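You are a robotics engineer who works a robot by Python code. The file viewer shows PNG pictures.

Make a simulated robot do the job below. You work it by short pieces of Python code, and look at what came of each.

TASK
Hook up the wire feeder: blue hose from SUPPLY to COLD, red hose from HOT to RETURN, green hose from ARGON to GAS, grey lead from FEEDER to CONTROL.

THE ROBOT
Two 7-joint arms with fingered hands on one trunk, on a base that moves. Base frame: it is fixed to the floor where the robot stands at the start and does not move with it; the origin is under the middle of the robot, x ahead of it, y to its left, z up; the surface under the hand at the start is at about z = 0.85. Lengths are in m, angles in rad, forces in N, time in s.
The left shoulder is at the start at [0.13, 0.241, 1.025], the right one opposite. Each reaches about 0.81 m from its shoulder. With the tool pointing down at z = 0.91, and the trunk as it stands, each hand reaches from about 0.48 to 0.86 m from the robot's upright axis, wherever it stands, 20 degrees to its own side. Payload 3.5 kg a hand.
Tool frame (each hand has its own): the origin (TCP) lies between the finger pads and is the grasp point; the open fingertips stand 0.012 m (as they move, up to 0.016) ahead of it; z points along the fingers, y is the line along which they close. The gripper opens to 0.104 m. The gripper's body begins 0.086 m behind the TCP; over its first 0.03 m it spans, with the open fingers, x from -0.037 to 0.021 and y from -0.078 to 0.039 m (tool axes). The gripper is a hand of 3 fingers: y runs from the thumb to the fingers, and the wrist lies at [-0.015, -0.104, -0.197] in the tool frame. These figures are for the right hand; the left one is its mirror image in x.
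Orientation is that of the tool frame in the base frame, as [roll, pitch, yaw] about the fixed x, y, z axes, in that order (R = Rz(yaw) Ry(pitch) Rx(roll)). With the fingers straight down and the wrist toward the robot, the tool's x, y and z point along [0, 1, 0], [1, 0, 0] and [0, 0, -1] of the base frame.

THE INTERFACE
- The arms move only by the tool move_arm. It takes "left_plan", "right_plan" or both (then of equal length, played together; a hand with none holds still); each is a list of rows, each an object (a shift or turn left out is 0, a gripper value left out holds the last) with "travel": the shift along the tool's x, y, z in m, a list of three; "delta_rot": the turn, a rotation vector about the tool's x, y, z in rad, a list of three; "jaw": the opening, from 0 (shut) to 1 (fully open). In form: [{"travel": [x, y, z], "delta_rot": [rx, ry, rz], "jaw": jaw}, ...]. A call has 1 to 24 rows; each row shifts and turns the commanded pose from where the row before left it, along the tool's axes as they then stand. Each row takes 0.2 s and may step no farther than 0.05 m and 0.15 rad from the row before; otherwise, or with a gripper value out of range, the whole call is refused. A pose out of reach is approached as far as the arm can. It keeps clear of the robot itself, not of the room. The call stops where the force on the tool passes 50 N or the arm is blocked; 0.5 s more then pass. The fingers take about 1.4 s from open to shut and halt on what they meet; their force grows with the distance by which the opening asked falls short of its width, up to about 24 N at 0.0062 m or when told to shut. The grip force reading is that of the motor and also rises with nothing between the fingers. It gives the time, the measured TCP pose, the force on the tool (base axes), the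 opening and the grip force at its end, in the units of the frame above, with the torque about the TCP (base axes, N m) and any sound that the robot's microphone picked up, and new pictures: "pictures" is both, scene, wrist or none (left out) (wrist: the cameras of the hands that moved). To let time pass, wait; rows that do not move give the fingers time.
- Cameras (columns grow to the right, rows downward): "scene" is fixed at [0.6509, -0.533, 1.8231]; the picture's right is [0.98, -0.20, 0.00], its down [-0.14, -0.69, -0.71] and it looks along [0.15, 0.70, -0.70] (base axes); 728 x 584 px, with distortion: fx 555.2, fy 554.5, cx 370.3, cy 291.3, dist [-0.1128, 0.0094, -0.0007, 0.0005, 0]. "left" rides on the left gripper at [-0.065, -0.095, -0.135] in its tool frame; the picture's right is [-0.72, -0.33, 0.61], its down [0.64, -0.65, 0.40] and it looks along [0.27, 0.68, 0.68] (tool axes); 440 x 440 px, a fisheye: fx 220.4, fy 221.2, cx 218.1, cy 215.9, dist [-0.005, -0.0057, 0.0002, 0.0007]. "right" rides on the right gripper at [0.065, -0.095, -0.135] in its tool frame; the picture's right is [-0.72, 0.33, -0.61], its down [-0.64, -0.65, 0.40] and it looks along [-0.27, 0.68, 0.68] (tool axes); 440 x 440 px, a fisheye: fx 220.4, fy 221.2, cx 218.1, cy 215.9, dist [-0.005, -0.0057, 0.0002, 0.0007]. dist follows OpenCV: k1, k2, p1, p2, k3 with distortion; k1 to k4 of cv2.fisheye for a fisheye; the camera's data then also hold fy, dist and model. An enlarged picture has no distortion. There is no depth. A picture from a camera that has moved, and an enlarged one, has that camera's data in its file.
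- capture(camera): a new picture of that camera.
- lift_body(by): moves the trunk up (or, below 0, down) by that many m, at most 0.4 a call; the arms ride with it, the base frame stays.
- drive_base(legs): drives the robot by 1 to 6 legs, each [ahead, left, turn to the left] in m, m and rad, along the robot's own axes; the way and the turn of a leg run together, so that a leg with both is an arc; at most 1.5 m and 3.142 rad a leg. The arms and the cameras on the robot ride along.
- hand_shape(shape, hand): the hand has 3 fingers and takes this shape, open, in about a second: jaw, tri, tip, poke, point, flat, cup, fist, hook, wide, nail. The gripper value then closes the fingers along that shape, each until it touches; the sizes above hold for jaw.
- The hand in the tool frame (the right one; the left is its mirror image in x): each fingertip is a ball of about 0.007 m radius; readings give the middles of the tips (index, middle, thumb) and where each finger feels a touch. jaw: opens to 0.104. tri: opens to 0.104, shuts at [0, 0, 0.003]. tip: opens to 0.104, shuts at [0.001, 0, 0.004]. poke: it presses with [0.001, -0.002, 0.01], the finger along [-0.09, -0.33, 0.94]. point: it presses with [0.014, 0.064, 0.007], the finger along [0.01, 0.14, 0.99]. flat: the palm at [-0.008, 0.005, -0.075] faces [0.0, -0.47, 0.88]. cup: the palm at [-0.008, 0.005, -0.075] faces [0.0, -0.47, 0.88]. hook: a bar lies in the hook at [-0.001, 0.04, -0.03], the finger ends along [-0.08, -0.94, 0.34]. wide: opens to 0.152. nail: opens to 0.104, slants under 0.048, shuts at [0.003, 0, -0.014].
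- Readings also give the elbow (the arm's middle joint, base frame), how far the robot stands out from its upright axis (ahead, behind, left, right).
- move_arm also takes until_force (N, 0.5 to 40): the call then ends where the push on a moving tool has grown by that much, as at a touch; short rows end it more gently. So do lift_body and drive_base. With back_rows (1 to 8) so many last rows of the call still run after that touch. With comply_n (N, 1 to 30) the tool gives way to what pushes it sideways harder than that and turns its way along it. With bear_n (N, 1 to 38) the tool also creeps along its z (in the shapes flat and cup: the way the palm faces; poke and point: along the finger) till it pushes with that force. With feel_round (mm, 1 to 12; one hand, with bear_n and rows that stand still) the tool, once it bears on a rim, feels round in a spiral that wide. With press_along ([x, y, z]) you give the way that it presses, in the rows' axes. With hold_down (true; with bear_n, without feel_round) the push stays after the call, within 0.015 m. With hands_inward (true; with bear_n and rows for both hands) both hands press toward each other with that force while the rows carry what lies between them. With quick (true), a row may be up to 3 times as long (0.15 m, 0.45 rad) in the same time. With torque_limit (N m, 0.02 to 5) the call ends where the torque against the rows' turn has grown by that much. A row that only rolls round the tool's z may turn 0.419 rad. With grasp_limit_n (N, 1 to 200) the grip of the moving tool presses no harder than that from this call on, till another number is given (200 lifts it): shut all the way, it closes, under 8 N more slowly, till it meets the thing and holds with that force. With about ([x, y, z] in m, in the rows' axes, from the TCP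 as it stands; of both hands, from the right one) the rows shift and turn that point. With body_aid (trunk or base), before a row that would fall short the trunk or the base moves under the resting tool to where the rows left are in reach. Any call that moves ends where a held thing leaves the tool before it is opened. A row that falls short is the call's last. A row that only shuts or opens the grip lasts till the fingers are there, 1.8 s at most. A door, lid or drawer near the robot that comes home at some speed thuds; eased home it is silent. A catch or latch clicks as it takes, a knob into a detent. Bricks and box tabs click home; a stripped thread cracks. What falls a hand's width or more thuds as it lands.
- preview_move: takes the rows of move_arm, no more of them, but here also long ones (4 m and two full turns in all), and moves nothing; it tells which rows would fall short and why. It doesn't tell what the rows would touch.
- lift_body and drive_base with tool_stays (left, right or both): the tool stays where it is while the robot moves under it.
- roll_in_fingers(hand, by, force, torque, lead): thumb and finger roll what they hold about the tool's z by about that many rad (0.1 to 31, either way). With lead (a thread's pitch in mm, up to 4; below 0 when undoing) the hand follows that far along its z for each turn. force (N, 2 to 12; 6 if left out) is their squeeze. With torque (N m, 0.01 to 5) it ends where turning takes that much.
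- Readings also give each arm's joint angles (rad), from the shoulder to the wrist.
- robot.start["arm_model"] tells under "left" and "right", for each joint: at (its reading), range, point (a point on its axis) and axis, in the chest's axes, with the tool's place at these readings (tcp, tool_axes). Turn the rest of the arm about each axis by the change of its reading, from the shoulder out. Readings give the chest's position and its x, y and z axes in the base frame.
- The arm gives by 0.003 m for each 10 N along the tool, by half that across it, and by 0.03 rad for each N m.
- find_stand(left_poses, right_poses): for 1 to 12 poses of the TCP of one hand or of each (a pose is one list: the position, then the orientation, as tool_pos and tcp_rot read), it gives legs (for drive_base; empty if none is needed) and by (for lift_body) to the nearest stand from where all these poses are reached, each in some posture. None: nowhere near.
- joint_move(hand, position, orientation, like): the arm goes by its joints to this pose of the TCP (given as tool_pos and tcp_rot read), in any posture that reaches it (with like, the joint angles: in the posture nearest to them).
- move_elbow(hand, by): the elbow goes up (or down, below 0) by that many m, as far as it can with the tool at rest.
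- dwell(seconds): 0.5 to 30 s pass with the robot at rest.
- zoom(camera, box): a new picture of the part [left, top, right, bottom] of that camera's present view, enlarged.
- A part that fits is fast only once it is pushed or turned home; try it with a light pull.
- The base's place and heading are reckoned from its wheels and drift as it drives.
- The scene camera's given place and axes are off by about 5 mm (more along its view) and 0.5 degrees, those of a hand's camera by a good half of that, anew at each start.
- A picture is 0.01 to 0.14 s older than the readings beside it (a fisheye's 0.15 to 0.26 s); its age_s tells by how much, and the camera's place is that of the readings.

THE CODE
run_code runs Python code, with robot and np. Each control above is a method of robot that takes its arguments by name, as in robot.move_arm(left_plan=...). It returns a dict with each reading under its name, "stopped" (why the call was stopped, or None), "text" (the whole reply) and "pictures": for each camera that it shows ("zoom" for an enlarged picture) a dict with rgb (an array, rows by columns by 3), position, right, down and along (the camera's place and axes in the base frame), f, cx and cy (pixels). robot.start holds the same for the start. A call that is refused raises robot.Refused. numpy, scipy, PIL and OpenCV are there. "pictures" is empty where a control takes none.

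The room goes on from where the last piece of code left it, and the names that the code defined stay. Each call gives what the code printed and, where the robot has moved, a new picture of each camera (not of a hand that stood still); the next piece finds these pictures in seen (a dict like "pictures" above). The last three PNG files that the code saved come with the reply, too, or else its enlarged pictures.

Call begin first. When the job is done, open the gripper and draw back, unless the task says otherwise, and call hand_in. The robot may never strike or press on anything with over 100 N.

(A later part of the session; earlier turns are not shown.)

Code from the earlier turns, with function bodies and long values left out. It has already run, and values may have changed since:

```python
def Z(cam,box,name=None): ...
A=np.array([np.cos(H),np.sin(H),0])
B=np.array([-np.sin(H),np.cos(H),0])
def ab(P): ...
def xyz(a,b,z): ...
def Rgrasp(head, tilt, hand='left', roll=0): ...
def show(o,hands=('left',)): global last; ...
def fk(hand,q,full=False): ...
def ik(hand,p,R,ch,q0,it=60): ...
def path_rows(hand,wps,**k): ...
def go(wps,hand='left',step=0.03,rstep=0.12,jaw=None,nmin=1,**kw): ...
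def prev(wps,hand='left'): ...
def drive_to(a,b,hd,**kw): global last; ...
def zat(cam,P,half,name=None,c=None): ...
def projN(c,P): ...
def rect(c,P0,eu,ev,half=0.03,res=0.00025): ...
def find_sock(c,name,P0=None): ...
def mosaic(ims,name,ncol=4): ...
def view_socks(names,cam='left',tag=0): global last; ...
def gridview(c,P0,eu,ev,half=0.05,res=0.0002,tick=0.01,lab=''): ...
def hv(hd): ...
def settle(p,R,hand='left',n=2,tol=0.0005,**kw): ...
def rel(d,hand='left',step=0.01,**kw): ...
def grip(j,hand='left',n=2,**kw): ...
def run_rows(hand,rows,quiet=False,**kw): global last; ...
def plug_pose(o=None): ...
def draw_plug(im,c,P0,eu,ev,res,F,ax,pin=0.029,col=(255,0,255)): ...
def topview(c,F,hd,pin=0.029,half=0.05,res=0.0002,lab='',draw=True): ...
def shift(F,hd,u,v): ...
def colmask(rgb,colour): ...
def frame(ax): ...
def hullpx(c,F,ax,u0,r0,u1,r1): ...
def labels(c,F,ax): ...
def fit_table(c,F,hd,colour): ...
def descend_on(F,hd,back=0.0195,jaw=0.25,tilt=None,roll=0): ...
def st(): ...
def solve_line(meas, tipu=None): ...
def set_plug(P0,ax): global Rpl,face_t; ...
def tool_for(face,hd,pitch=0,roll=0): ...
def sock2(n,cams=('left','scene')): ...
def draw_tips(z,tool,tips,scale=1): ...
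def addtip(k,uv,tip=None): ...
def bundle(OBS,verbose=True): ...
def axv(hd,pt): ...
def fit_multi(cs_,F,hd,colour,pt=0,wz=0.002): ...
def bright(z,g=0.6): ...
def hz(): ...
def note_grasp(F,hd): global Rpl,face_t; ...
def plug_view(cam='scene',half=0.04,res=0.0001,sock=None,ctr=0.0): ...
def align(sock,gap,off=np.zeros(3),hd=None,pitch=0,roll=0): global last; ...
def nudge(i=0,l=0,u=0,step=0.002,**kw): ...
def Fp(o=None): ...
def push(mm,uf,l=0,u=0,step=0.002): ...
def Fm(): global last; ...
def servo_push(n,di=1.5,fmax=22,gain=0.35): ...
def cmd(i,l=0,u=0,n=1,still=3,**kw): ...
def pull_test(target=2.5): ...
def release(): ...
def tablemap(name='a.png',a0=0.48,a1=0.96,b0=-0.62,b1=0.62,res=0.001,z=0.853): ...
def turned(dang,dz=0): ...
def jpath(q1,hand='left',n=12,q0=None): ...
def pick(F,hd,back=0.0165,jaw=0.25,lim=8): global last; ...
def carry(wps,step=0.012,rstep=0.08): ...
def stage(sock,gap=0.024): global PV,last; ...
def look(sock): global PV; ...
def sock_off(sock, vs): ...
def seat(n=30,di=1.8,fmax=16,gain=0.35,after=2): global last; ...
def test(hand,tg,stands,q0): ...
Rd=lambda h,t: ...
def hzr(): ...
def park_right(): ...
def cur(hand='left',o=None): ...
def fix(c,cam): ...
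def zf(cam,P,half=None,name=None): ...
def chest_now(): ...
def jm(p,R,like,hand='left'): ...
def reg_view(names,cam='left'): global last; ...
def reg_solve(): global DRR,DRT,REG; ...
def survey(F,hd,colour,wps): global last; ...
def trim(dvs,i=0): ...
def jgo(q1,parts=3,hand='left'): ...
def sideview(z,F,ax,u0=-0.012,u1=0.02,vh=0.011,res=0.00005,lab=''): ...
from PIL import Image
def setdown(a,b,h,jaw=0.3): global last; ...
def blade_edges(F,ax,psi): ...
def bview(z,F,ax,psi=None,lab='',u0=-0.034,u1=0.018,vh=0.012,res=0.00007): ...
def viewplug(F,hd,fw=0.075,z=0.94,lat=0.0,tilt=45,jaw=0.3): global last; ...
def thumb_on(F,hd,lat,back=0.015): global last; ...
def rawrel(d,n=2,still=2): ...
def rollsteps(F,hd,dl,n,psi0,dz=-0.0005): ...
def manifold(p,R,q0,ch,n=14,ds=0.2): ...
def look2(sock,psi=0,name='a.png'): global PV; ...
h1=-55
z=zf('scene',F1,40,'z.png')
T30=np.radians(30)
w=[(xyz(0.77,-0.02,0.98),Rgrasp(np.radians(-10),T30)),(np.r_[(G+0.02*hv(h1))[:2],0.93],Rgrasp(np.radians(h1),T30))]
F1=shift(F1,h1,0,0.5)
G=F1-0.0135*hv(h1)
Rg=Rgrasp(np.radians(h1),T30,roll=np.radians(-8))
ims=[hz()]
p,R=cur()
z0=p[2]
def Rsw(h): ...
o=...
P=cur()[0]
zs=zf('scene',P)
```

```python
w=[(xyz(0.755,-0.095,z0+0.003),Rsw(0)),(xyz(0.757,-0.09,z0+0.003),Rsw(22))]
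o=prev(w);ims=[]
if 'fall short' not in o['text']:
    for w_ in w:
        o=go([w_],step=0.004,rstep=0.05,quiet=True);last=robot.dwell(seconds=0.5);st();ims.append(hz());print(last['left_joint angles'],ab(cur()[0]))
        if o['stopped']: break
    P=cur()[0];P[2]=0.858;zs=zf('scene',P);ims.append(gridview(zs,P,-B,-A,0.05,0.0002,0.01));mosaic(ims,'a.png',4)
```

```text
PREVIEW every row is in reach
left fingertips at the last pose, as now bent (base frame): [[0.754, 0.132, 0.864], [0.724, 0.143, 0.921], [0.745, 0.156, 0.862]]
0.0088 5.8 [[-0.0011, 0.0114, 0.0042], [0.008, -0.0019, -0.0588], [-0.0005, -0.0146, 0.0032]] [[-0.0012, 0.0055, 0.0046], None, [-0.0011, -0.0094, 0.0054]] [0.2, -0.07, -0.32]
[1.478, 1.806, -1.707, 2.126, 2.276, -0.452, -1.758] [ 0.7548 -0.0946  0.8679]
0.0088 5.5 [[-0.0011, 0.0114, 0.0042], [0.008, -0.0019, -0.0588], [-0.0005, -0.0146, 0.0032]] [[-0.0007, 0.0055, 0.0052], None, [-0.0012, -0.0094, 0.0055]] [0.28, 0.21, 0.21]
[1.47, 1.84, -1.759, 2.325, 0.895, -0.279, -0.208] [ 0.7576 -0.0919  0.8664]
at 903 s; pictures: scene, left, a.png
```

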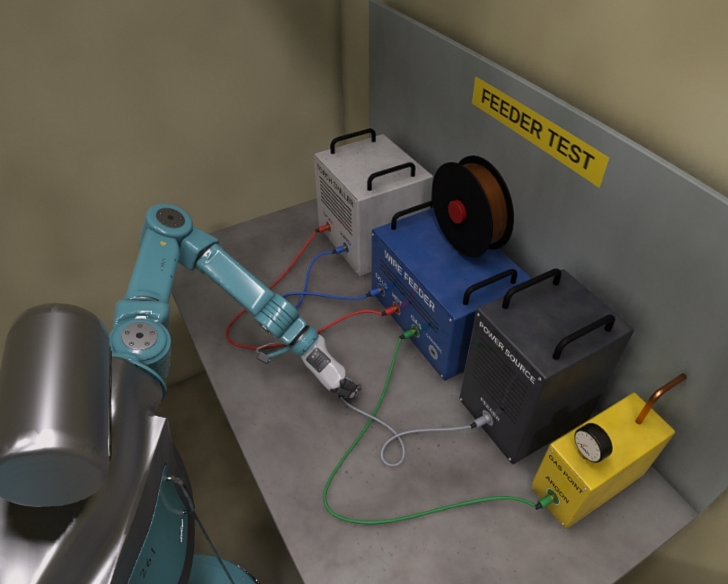

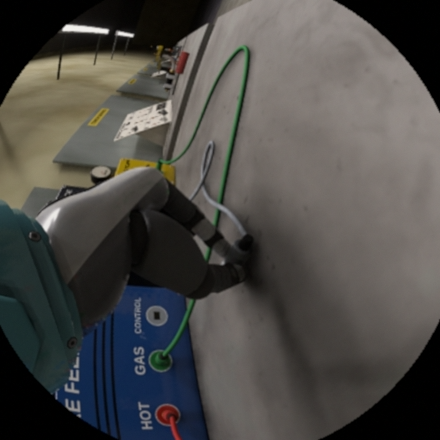

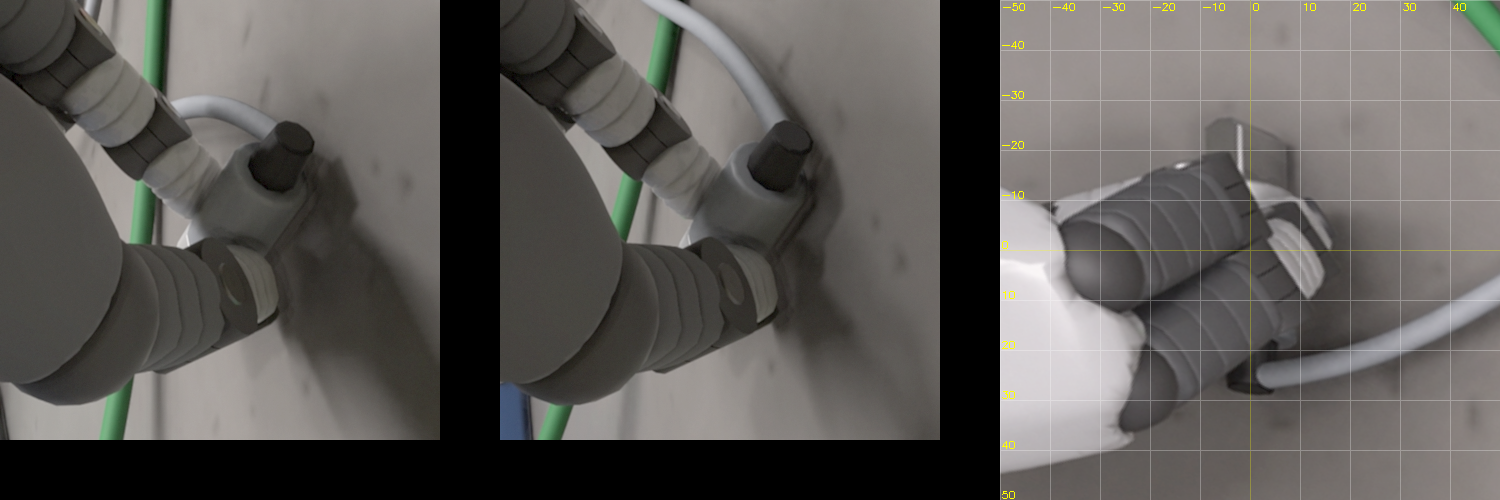

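```python
p,R=cur()
o=go([(np.r_[p[:2],0.861],None)],step=0.002,until_force=1.5,quiet=True)
ims=[hz()]
for j in (0.16,0.2,0.3): grip(j,n=2,quiet=True);ims.append(hz())
rel([0,0,0.045],step=0.01,quiet=True);mosaic(ims,'b.png')
F1=xyz(0.770,-0.091,0.858);h1=22
za=viewplug(F1,h1,0.07,0.94);zs=zf('scene',F1)
mosaic([topview(za,F1,h1,0.013),topview(zs,F1,h1,0.013)],'a.png',3)
```

```text
t 903.9 stopped: stopped in row 2 (left hand): the force on the tool changed by as much as was asked; the commanded pose now lies on the row's line, as far along as the tool got
left pos [0.7508 0.1412 0.8659] ab [ 0.7588 -0.0885  0.8659] rot [2.985, -0.519, 0.462] F [0.1, 0.3, 0.7] M [-0.02, -0.03, 0.0] gap 0.0089 grip 6.1 q [1.466, 1.84, -1.758, 2.323, 0.894, -0.276, -0.208]
[[-0.0004, 0.016, 0.004], [0.0086, -0.0041, -0.0513], [0.0004, -0.0178, 0.0021]] {}
[[-0.0003, 0.018, 0.0042], [0.0094, -0.0041, -0.0485], [0.0007, -0.0178, 0.0035]] {}
[[-0.0001, 0.0226, 0.0039], [0.0089, -0.0036, -0.0468], [0.0003, -0.0239, 0.0035]] {'left_touch': [None, None, [-0.0033, -0.0277, 0.0122]]}
PREVIEW every row is in reach
left fingertips at the last pose, as now bent (base frame): [[0.84, 0.154, 0.937], [0.803, 0.167, 0.979], [0.821, 0.196, 0.937]]
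[1.431, 1.756, -1.443, 2.239, 0.908, -0.506, -0.305]
at 910 s; pictures: scene, left, b.png, a.png
```

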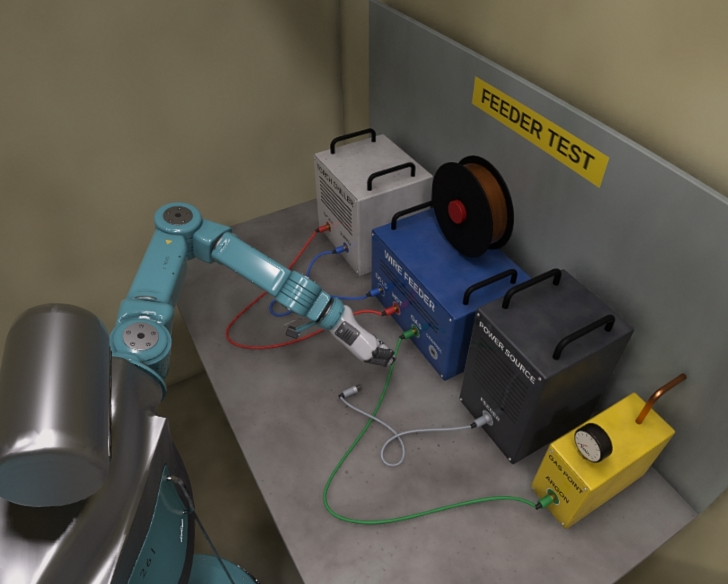

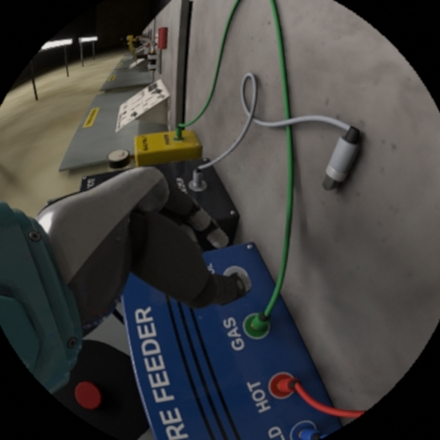

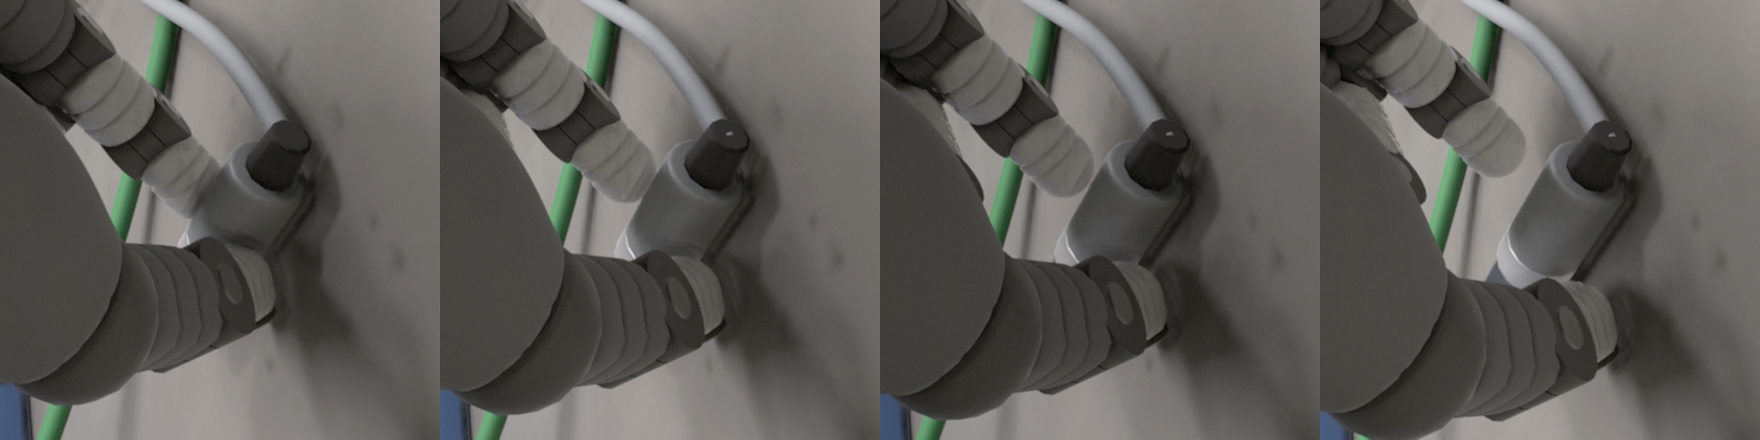

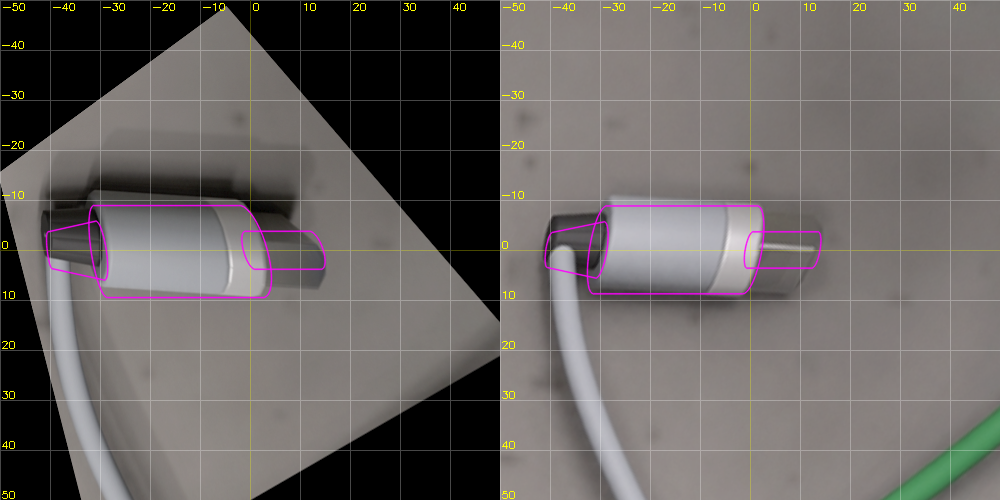

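```python
F1=shift(F1,h1,0,-0.1);h1=18.7
mosaic([bview(za,F1,hv(h1),81),bview(zs,F1,hv(h1),81),bview(za,F1,hv(h1)),bview(zs,F1,hv(h1))],'a.png',2)
ch=chest_now();q=last['left_joint angles']
for t in (30,45):
  for P in (xyz(0.752,-0.091,0.86),xyz(0.752,-0.114,0.876),xyz(0.752,-0.08,0.86)):
    q_,e,m,W=ik('left',P,Rgrasp(np.radians(h1),np.radians(t)),ch,q);print(t,np.round(q_,2),'e%.3f m%.2f'%(e,m))
```

```text
30 [ 0.99  1.8  -1.3   2.35  0.85 -0.36 -0.15] e0.000 m0.17
30 [ 1.05  1.75 -1.25  2.38  0.9  -0.48 -0.14] e0.000 m0.14
30 [ 0.99  1.84 -1.31  2.34  0.9  -0.32 -0.2 ] e0.000 m0.18
45 [ 0.92  1.8  -1.42  2.45 -0.18 -0.47  0.59] e0.000 m0.06
45 [ 0.95  1.75 -1.34  2.49  0.03 -0.56  0.43] e0.000 m0.02
45 [ 0.96  1.84 -1.46  2.44 -0.23 -0.43  0.63] e0.000 m0.07
at 910 s; pictures: a.png
```

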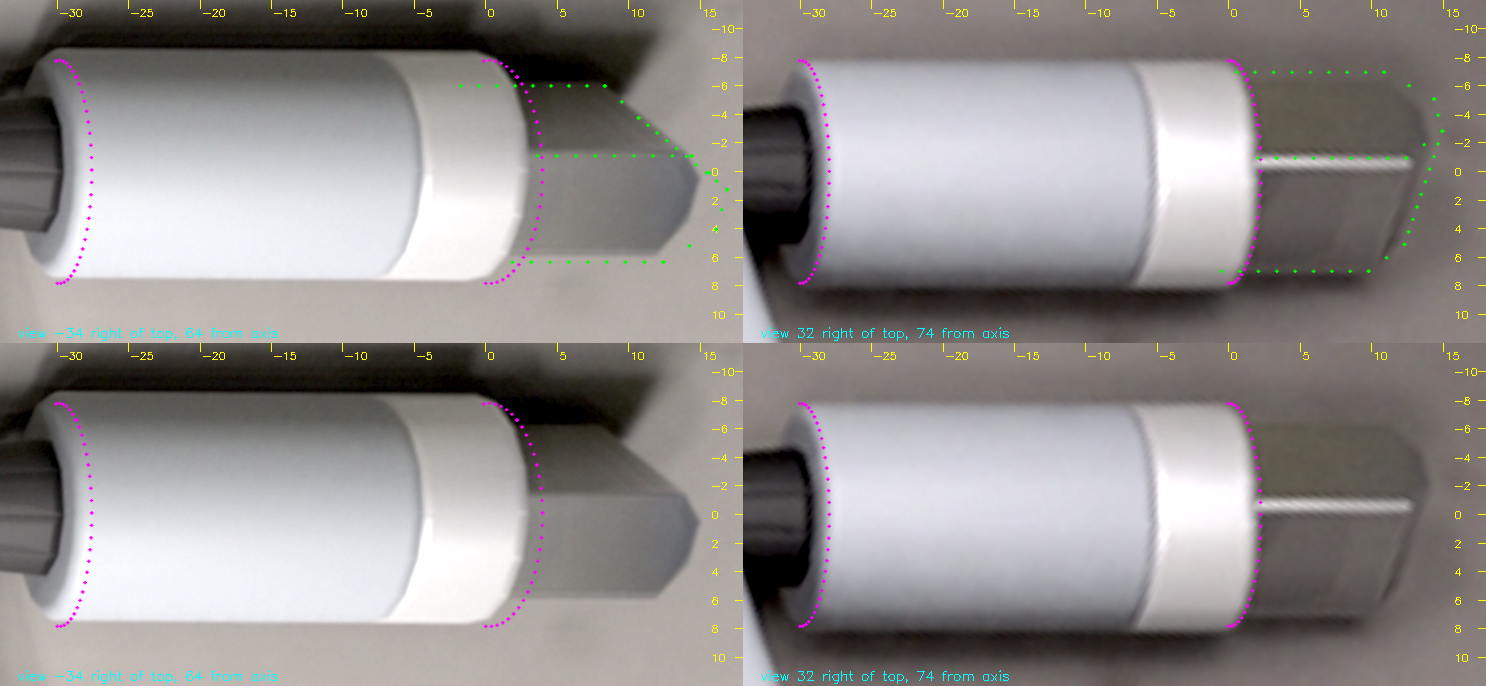

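```python
last=robot.lift_body(by=0.09,tool_stays='left');show(last)
o=thumb_on(F1,h1,-0.006)
print(last['left_joint angles'])
if o is not None and o['stopped'] and cur()[0][2]>0.872:
    Fk=rollsteps(F1,h1,0.0052,4,81,dz=-0.0002)
```

```text
t 912.3 stopped: None
left pos [0.8278 0.1711 0.9375] ab [ 0.8412 -0.0828  0.9375] rot [3.138, -0.782, 0.395] F [-0.3, -0.5, -0.5] M [0.01, -0.01, -0.01] gap 0.0327 grip 0.0 q [1.375, 1.564, -1.751, 2.047, 0.335, -0.365, 0.157]
PREVIEW every row is in reach
left fingertips at the last pose, as now bent (base frame): [[0.761, 0.112, 0.867], [0.725, 0.126, 0.91], [0.745, 0.155, 0.867]]
settled err mm [-1.1024 -0.1181 -0.4014] rot deg [0.2868 0.2411 0.0103] [1.189, 1.485, -1.833, 2.239, -0.253, -0.585, 0.62]
t 918.1 stopped: stopped in row 8 (left hand): the force on the tool changed by as much as was asked; the commanded pose now lies on the row's line, as far along as the tool got
left pos [0.7585 0.1107 0.8708] ab [ 0.7571 -0.1199  0.8708] rot [-3.133, -0.783, 0.324] F [0.0, -0.8, 1.0] M [0.0, 0.02, 0.0] gap 0.0327 grip 0.1 q [1.15, 1.452, -1.834, 2.196, -0.33, -0.583, 0.688]
0.0327 0.2 [[-0.0001, 0.0226, 0.0039], [0.0089, -0.0036, -0.0468], [-0.0001, -0.0241, 0.0028]] None [0.01, 0.1, 0.09]
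thumb rel -12.975160010282696 -7.550232849854418 0.869290224816215
[1.15, 1.452, -1.834, 2.196, -0.33, -0.583, 0.688]
at 919 s; pictures: scene, right, left
```

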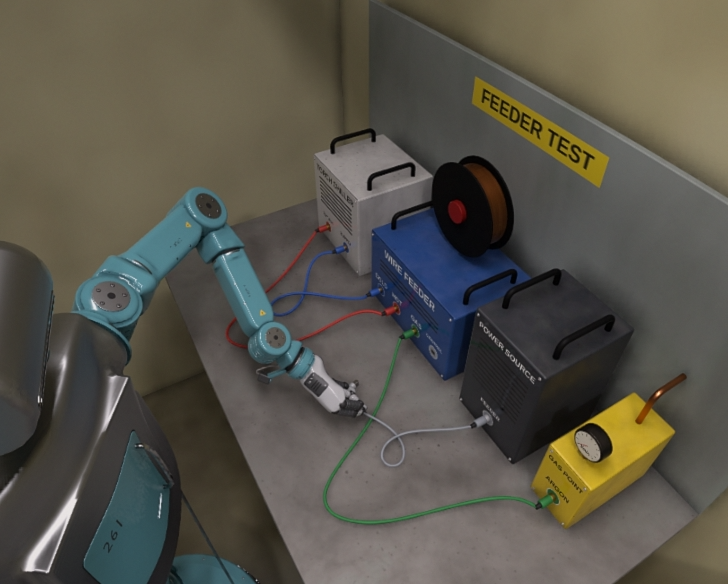

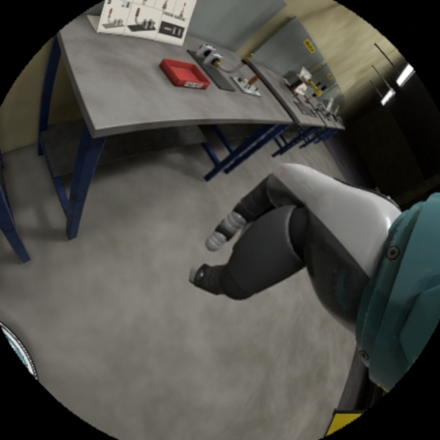

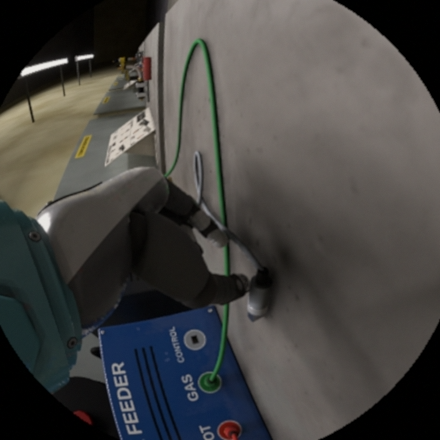

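```python
rel([0,0,0.03],quiet=True)
za=viewplug(F1,h1,0.07,0.94);zs=zf('scene',F1)
mosaic([topview(za,F1,h1,0.013),topview(zs,F1,h1,0.013)],'a.png',3)
mosaic([bview(za,F1,hv(h1),vh=0.016),bview(zs,F1,hv(h1),vh=0.016)],'b.png',2)
```

```text
PREVIEW every row is in reach
left fingertips at the last pose, as now bent (base frame): [[0.841, 0.149, 0.937], [0.804, 0.164, 0.979], [0.825, 0.193, 0.937]]
[1.309, 1.571, -1.676, 2.023, 0.459, -0.293, -0.007]
at 922 s; pictures: scene, left, a.png, b.png
```

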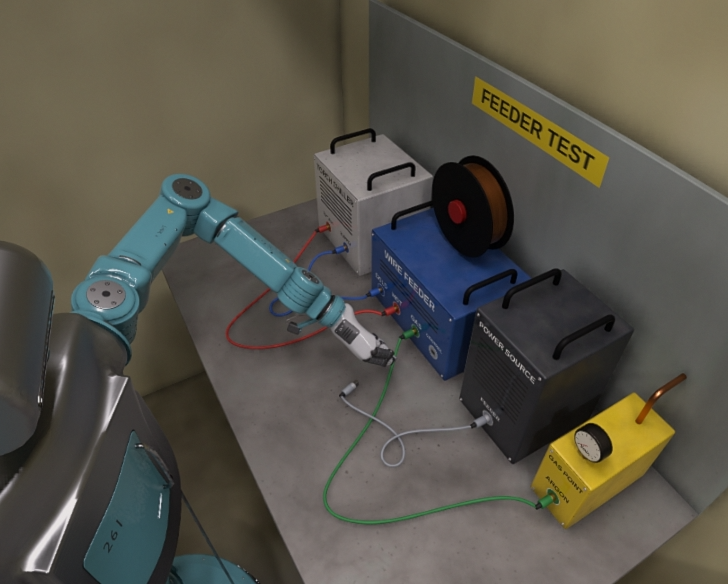

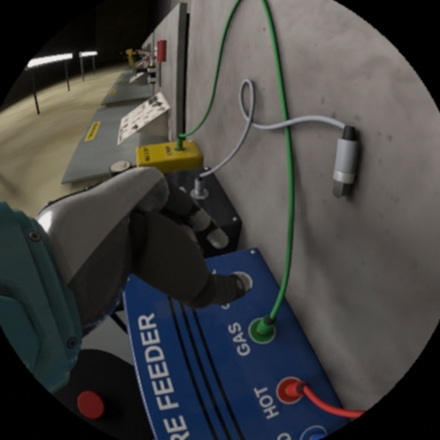

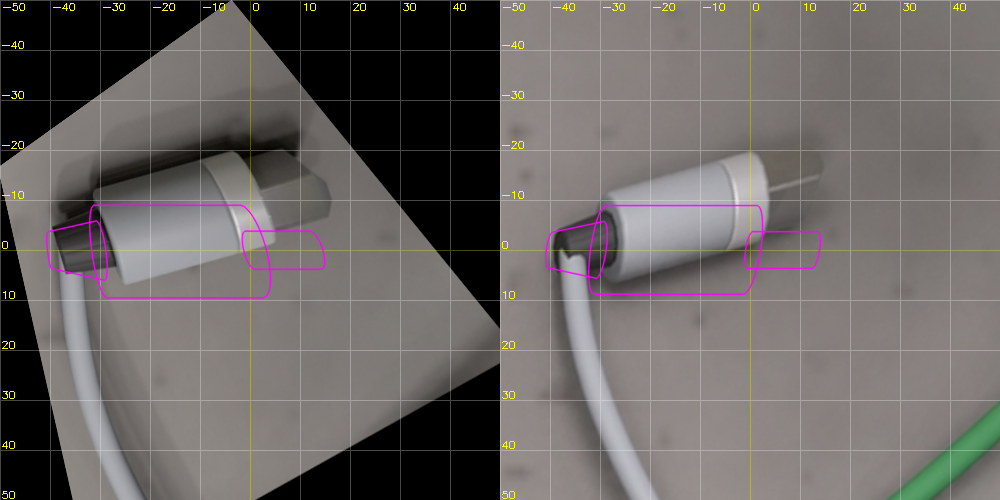

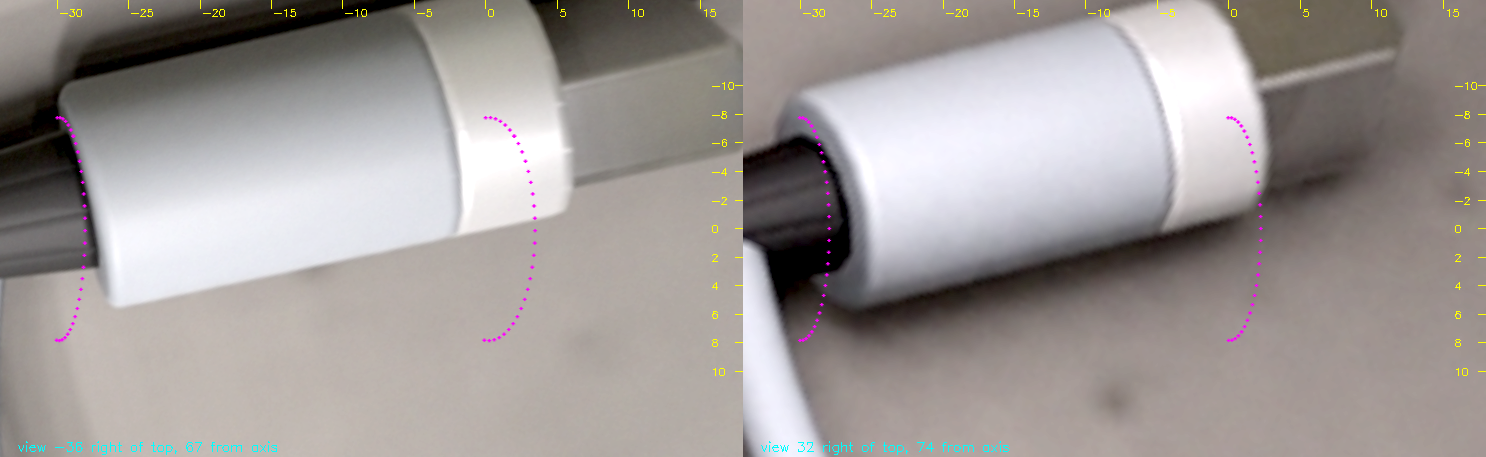

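```python
F1=shift(F1,h1,1.0,-10.5);h1=34.0
ims=[bview(za,F1,hv(h1),81),bview(zs,F1,hv(h1),81)]
o=thumb_on(F1,h1,-0.0025,back=0.017)
print(last['left_joint angles'])
zs=zf('scene',F1);ims+=[bright(Z('left',[170,200,310,340])),topview(zs,F1,h1,0.013)];mosaic(ims,'a.png',2)
```

```text
PREVIEW every row is in reach
left fingertips at the last pose, as now bent (base frame): [[0.763, 0.122, 0.866], [0.724, 0.126, 0.909], [0.736, 0.159, 0.867]]
settled err mm [-0.3683  1.5984 -0.8014] rot deg [-0.025   0.0798  0.2002] [1.103, 1.407, -1.745, 2.285, -0.188, -0.923, 0.717]
t 927.1 stopped: stopped in row 7 (left hand): the force on the tool changed by as much as was asked; the commanded pose now lies on the row's line, as far along as the tool got
left pos [0.759  0.1211 0.8766] ab [ 0.7607 -0.1101  0.8766] rot [-3.141, -0.784, 0.6] F [0.9, -0.3, 0.9] M [0.04, -0.03, 0.01] gap 0.0327 grip 0.0 q [1.084, 1.384, -1.749, 2.26, -0.215, -0.927, 0.737]
0.0327 0.0 [[-0.0001, 0.0226, 0.0039], [0.0089, -0.0036, -0.0468], [-0.0001, -0.0241, 0.0028]] [None, None, [-0.0034, -0.0265, 0.0124]] [0.31, 0.27, 0.38]
thumb rel -18.522147381147374 -3.9389588868631735 0.8748553921786636
[1.084, 1.384, -1.749, 2.26, -0.215, -0.927, 0.737]
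at 928 s; pictures: scene, left, a.png
```

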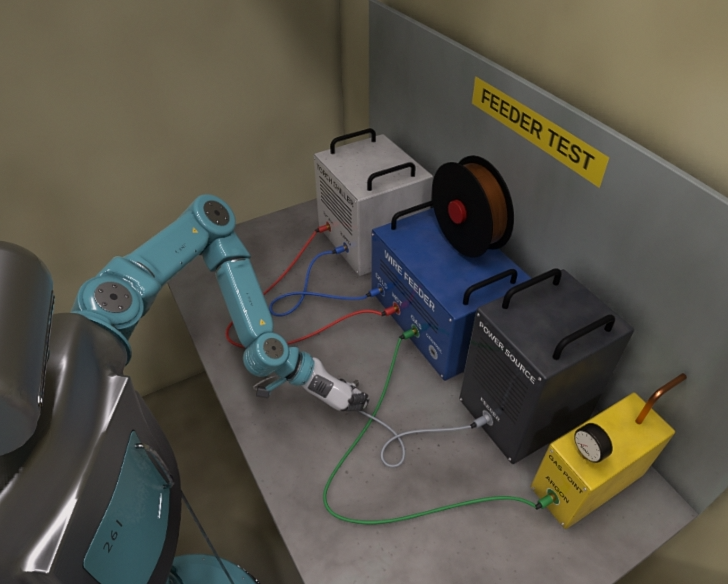

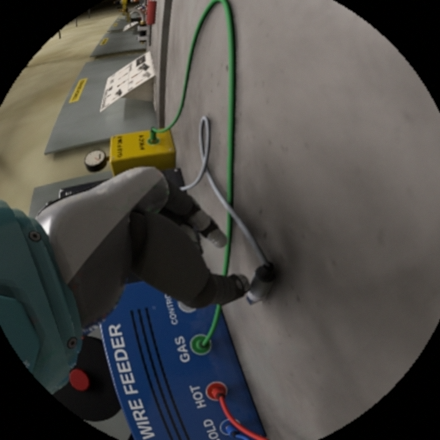

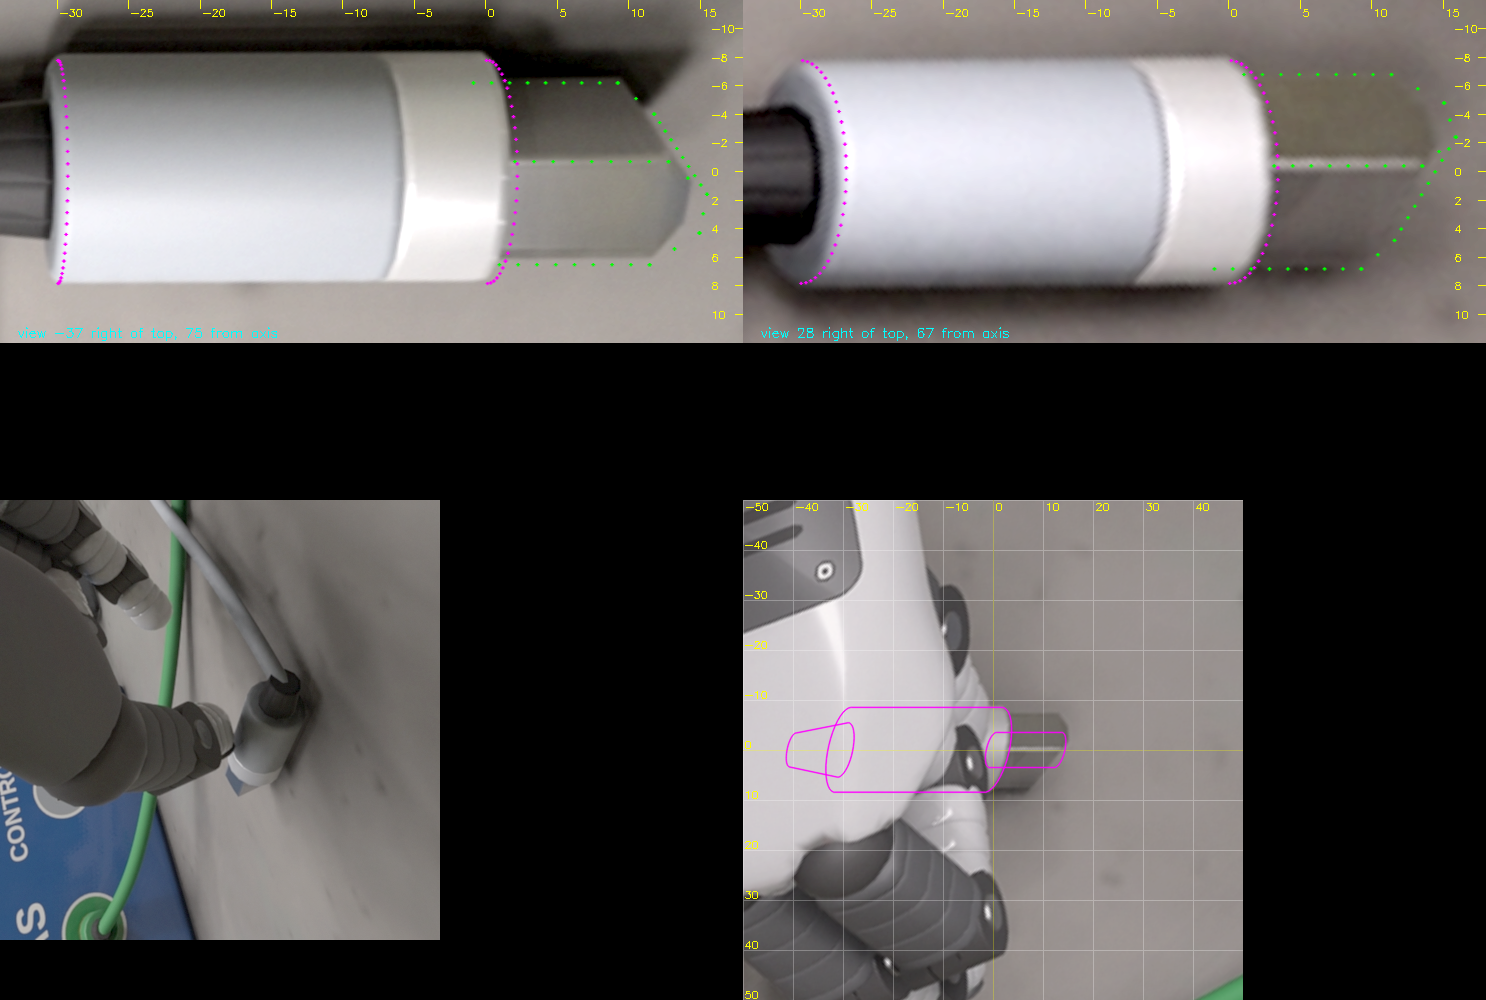

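```python
Fk=rollsteps(F1,h1,0.0047,4,81,dz=-0.0008)
```

```text
0.0318 0.1 [[-0.0001, 0.0226, 0.0039], [0.0089, -0.0036, -0.0468], [-0.0007, -0.024, 0.0024]] [None, None, [-0.0029, -0.0283, 0.012]] [-0.46, -0.05, 2.79]
moved 5.381615034575783 z 0.8766985551656713
0.0315 0.0 [[-0.0001, 0.0226, 0.0039], [0.0089, -0.0036, -0.0468], [-0.0012, -0.0241, 0.0031]] [None, None, [-0.005, -0.025, 0.0089]] [-0.06, 0.0, 1.9]
moved 10.654026672026502 z 0.8751985551656714
0.0315 0.0 [[-0.0001, 0.0226, 0.0039], [0.0089, -0.0036, -0.0468], [-0.0002, -0.0236, 0.0034]] None [-0.07, 0.3, 0.13]
moved 15.281629570779796 z 0.8752985551656713
0.0314 0.1 [[-0.0001, 0.0226, 0.0039], [0.0089, -0.0036, -0.0468], [0.0001, -0.0247, 0.0034]] None [-0.09, 0.14, 0.0]
moved 20.891302374021947 z 0.8757985551656713
at 934 s; pictures: scene, left, a.png
```

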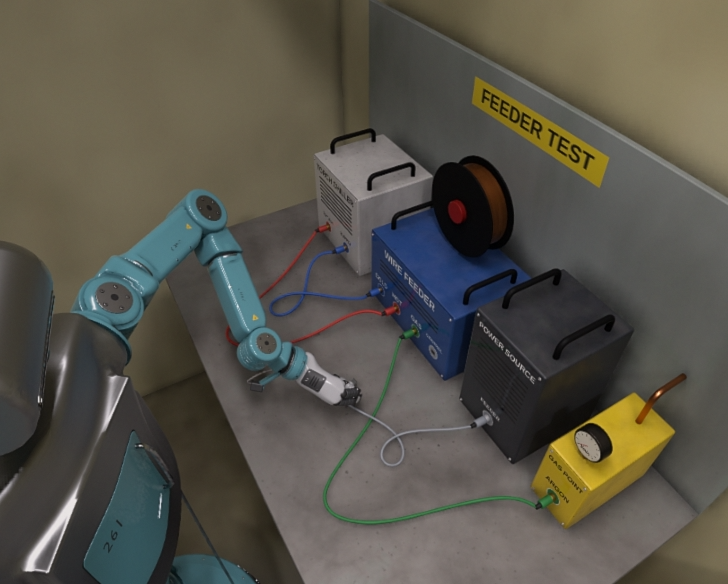

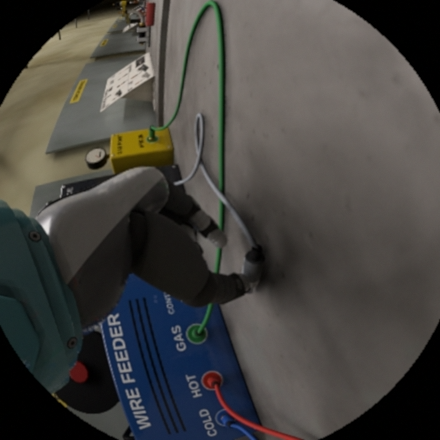

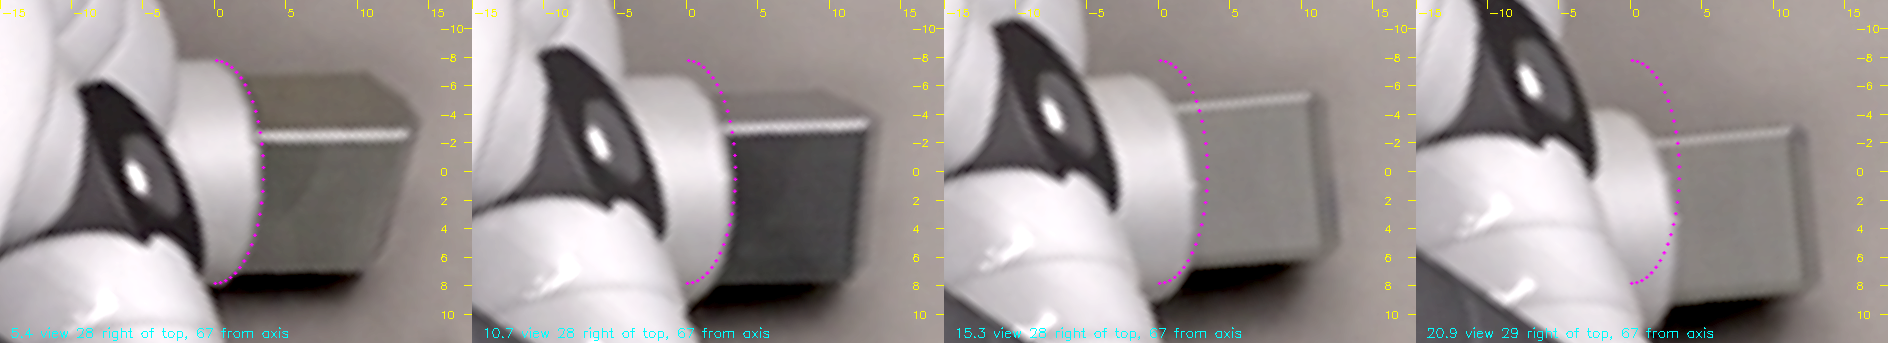

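```python
rel([0,0,0.03],quiet=True)
F1=shift(Fk,h1,-0.7,3.8);h1=39
za=viewplug(F1,h1,0.06,0.94);zs=zf('scene',F1)
mosaic([bview(za,F1,hv(h1),25),bview(zs,F1,hv(h1),25),bview(za,F1,hv(h1)),bview(zs,F1,hv(h1))],'a.png',2)
```

```text
PREVIEW every row is in reach
left fingertips at the last pose, as now bent (base frame): [[0.817, 0.181, 0.937], [0.778, 0.183, 0.979], [0.788, 0.217, 0.937]]
[1.178, 1.592, -1.593, 2.201, 0.12, -0.717, 0.513]
at 937 s; pictures: scene, left, a.png
```

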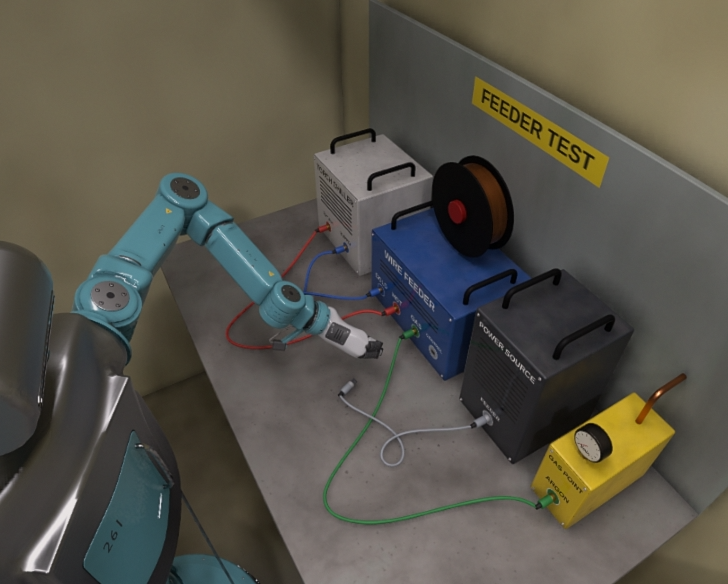

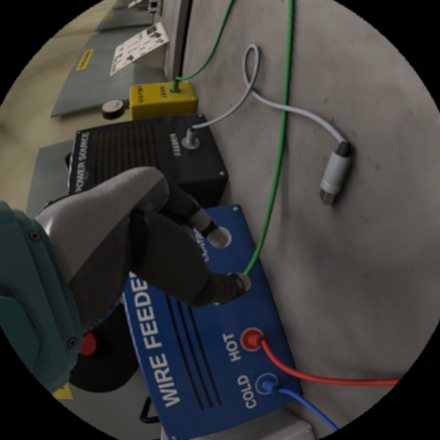

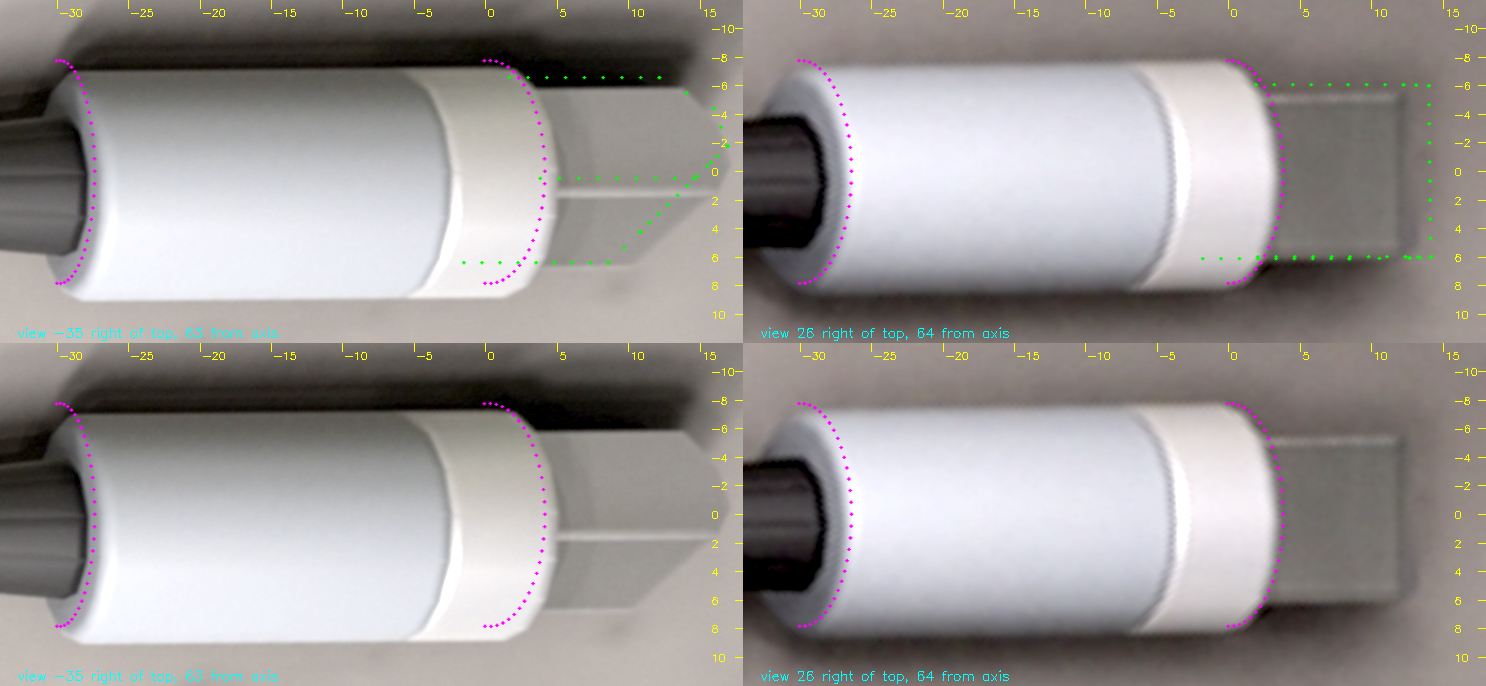

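```python
F1=shift(F1,h1,0.2,0.4);h1=39.4
o=thumb_on(F1,h1,-0.002,back=0.016)
if o is not None and o['stopped'] and cur()[0][2]>0.874:
    Fk=rollsteps(F1,h1,0.0039,2,27,dz=-0.001)
```

```text
PREVIEW every row is in reach
left fingertips at the last pose, as now bent (base frame): [[0.763, 0.129, 0.868], [0.723, 0.13, 0.91], [0.733, 0.164, 0.869]]
settled err mm [-1.2386  0.2022  1.1986] rot deg [ 0.0801  0.39   -0.2186] [1.025, 1.381, -1.655, 2.293, -0.148, -1.028, 0.724]
t 942.2 stopped: stopped in row 7 (left hand): the force on the tool changed by as much as was asked; the commanded pose now lies on the row's line, as far along as the tool got
left pos [0.7586 0.1276 0.8768] ab [ 0.7622 -0.1038  0.8768] rot [-3.134, -0.781, 0.682] F [0.0, 0.0, 0.7] M [0.0, -0.01, 0.02] gap 0.031 grip 0.0 q [1.049, 1.356, -1.707, 2.264, -0.178, -1.028, 0.756]
0.0312 0.0 [[-0.0001, 0.0226, 0.0039], [0.0089, -0.0036, -0.0468], [-0.0004, -0.0232, 0.0033]] [None, None, [-0.0032, -0.0274, 0.0115]] [-0.08, -0.24, 0.27]
thumb rel -17.055957093866887 -3.818879625269488 0.8743984360095729
0.0322 0.1 [[-0.0001, 0.0226, 0.0039], [0.0089, -0.0036, -0.0468], [0.0001, -0.0233, 0.0021]] [None, None, [-0.0024, -0.027, 0.0124]] [-0.13, -0.28, 1.43]
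moved 4.173382295201095 z 0.8767985551656713
0.0326 0.1 [[-0.0001, 0.0226, 0.0039], [0.0089, -0.0036, -0.0468], [0.0001, -0.0233, 0.0021]] None [-0.19, 0.2, 0.49]
moved 6.880649634648655 z 0.8769985551656714
at 947 s; pictures: scene, left, a.png
```

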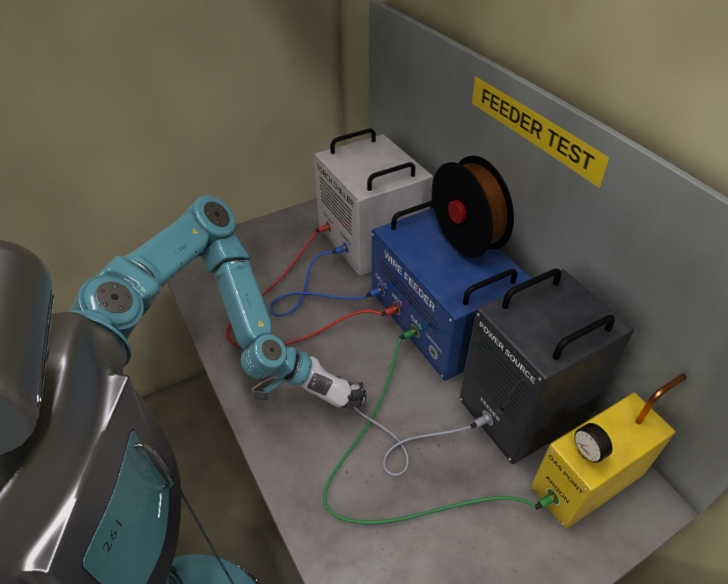

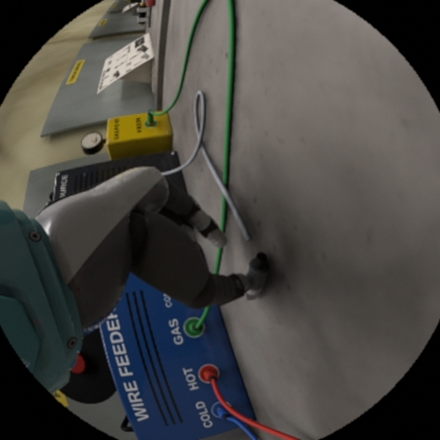

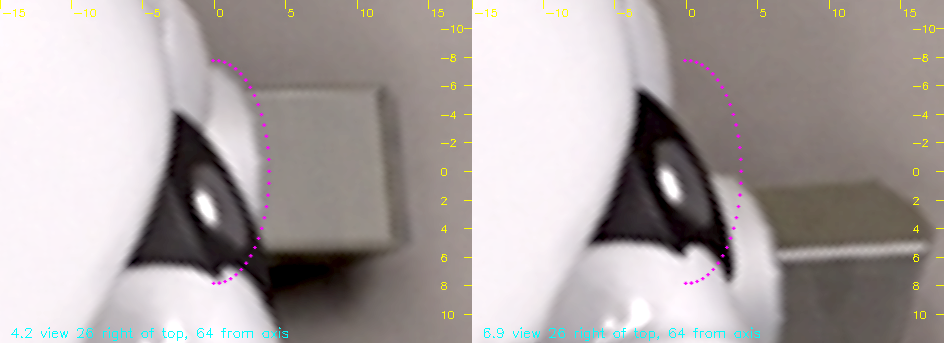

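```python
print(last['text'])
last=robot.dwell(seconds=1.0);print(last['text'])
zl=Z('left',[200,195,310,305]);zs=zf('scene',F1-0.03*hv(h1),40)
mosaic([bright(zl),zs['rgb']],'a.png',2)
```

```text
time: 946.4
left_tool_pos: [0.7553, 0.1339, 0.8767]
left_tcp_rot: [-3.134, -0.779, 0.682]
left_contact_force: [0.7, 1.0, 0.1]
left_mean force: [-0.19, 0.2, 0.49]
left_moment: [0.05, 0.02, -0.02]
left_finger_gap: 0.0326
left_grip_force: 0.1
left_shape: tip
left_fingertips: [[-0.0001, 0.0226, 0.0039], [0.0089, -0.0036, -0.0468], [0.0001, -0.0233, 0.0021]]
left_joint angles: [1.035, 1.377, -1.71, 2.271, -0.199, -1.016, 0.77]
left_elbow: [0.5097, 0.3602, 1.1688]
right_tool_pos: [0.4401, -0.6912, 1.0407]
right_tcp_rot: [-3.141, 0.002, 0.718]
right_contact_force: [-0.5, -0.4, 0.2]
right_mean force: [0.0, -0.42, -0.27]
right_moment: [-0.02, 0.0, 0.01]
right_finger_gap: 0.0192
right_grip_force: 0.1
right_shape: tip
right_fingertips: [[0.0005, 0.0159, 0.0036], [-0.0095, -0.0031, -0.0459], [0.0, -0.0164, 0.0033]]
right_joint angles: [0.778, 2.14, -0.937, 2.346, 1.086, -0.838, 1.297]
right_elbow: [0.1075, -0.6055, 1.3462]
left joints allow a turn about the tool's z of: [4.014, -3.491]
trunk travel left (down, up): [-0.321, 0.433]
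robot x, y, heading: [0.2525, -0.121, -0.263]
stands out: [0.454, 0.24, 0.597, 0.575]
chest position: [0.2893, -0.131, 1.2275]
chest axes: [[0.96, -0.2569, -0.1111], [0.2585, 0.966, 0.0], [0.1073, -0.0287, 0.9938]]
time: 948.0
left_tool_pos: [0.7554, 0.1337, 0.8768]
left_tcp_rot: [-3.134, -0.781, 0.682]
left_contact_force: [-0.3, -0.8, 1.0]
left_mean force: [-0.04, -0.29, 0.21]
left_moment: [0.04, 0.01, 0.0]
left_finger_gap: 0.0329
left_grip_force: 0.0
left_shape: tip
left_fingertips: [[-0.0005, 0.0232, 0.0044], [0.0089, -0.0036, -0.0468], [0.0001, -0.0233, 0.0021]]
left_joint angles: [1.035, 1.377, -1.71, 2.271, -0.199, -1.016, 0.77]
left_elbow: [0.5097, 0.3602, 1.1688]
right_tool_pos: [0.4401, -0.6912, 1.0407]
right_tcp_rot: [-3.141, 0.002, 0.718]
right_contact_force: [-0.2, 0.0, 0.5]
right_mean force: [-0.26, 0.27, 0.27]
right_moment: [0.0, -0.04, 0.02]
right_finger_gap: 0.0192
right_grip_force: 0.1
right_shape: tip
right_fingertips: [[0.0005, 0.0159, 0.0036], [-0.0095, -0.0031, -0.0459], [0.0, -0.0164, 0.0033]]
right_joint angles: [0.778, 2.14, -0.937, 2.346, 1.086, -0.838, 1.297]
right_elbow: [0.1075, -0.6055, 1.3462]
trunk travel left (down, up): [-0.321, 0.433]
robot x, y, heading: [0.2525, -0.121, -0.263]
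stands out: [0.454, 0.24, 0.597, 0.575]
chest position: [0.2893, -0.1311, 1.2275]
chest axes: [[0.96, -0.2569, -0.1111], [0.2585, 0.966, 0.0], [0.1073, -0.0287, 0.9938]]
at 948 s; pictures: scene, a.png
```

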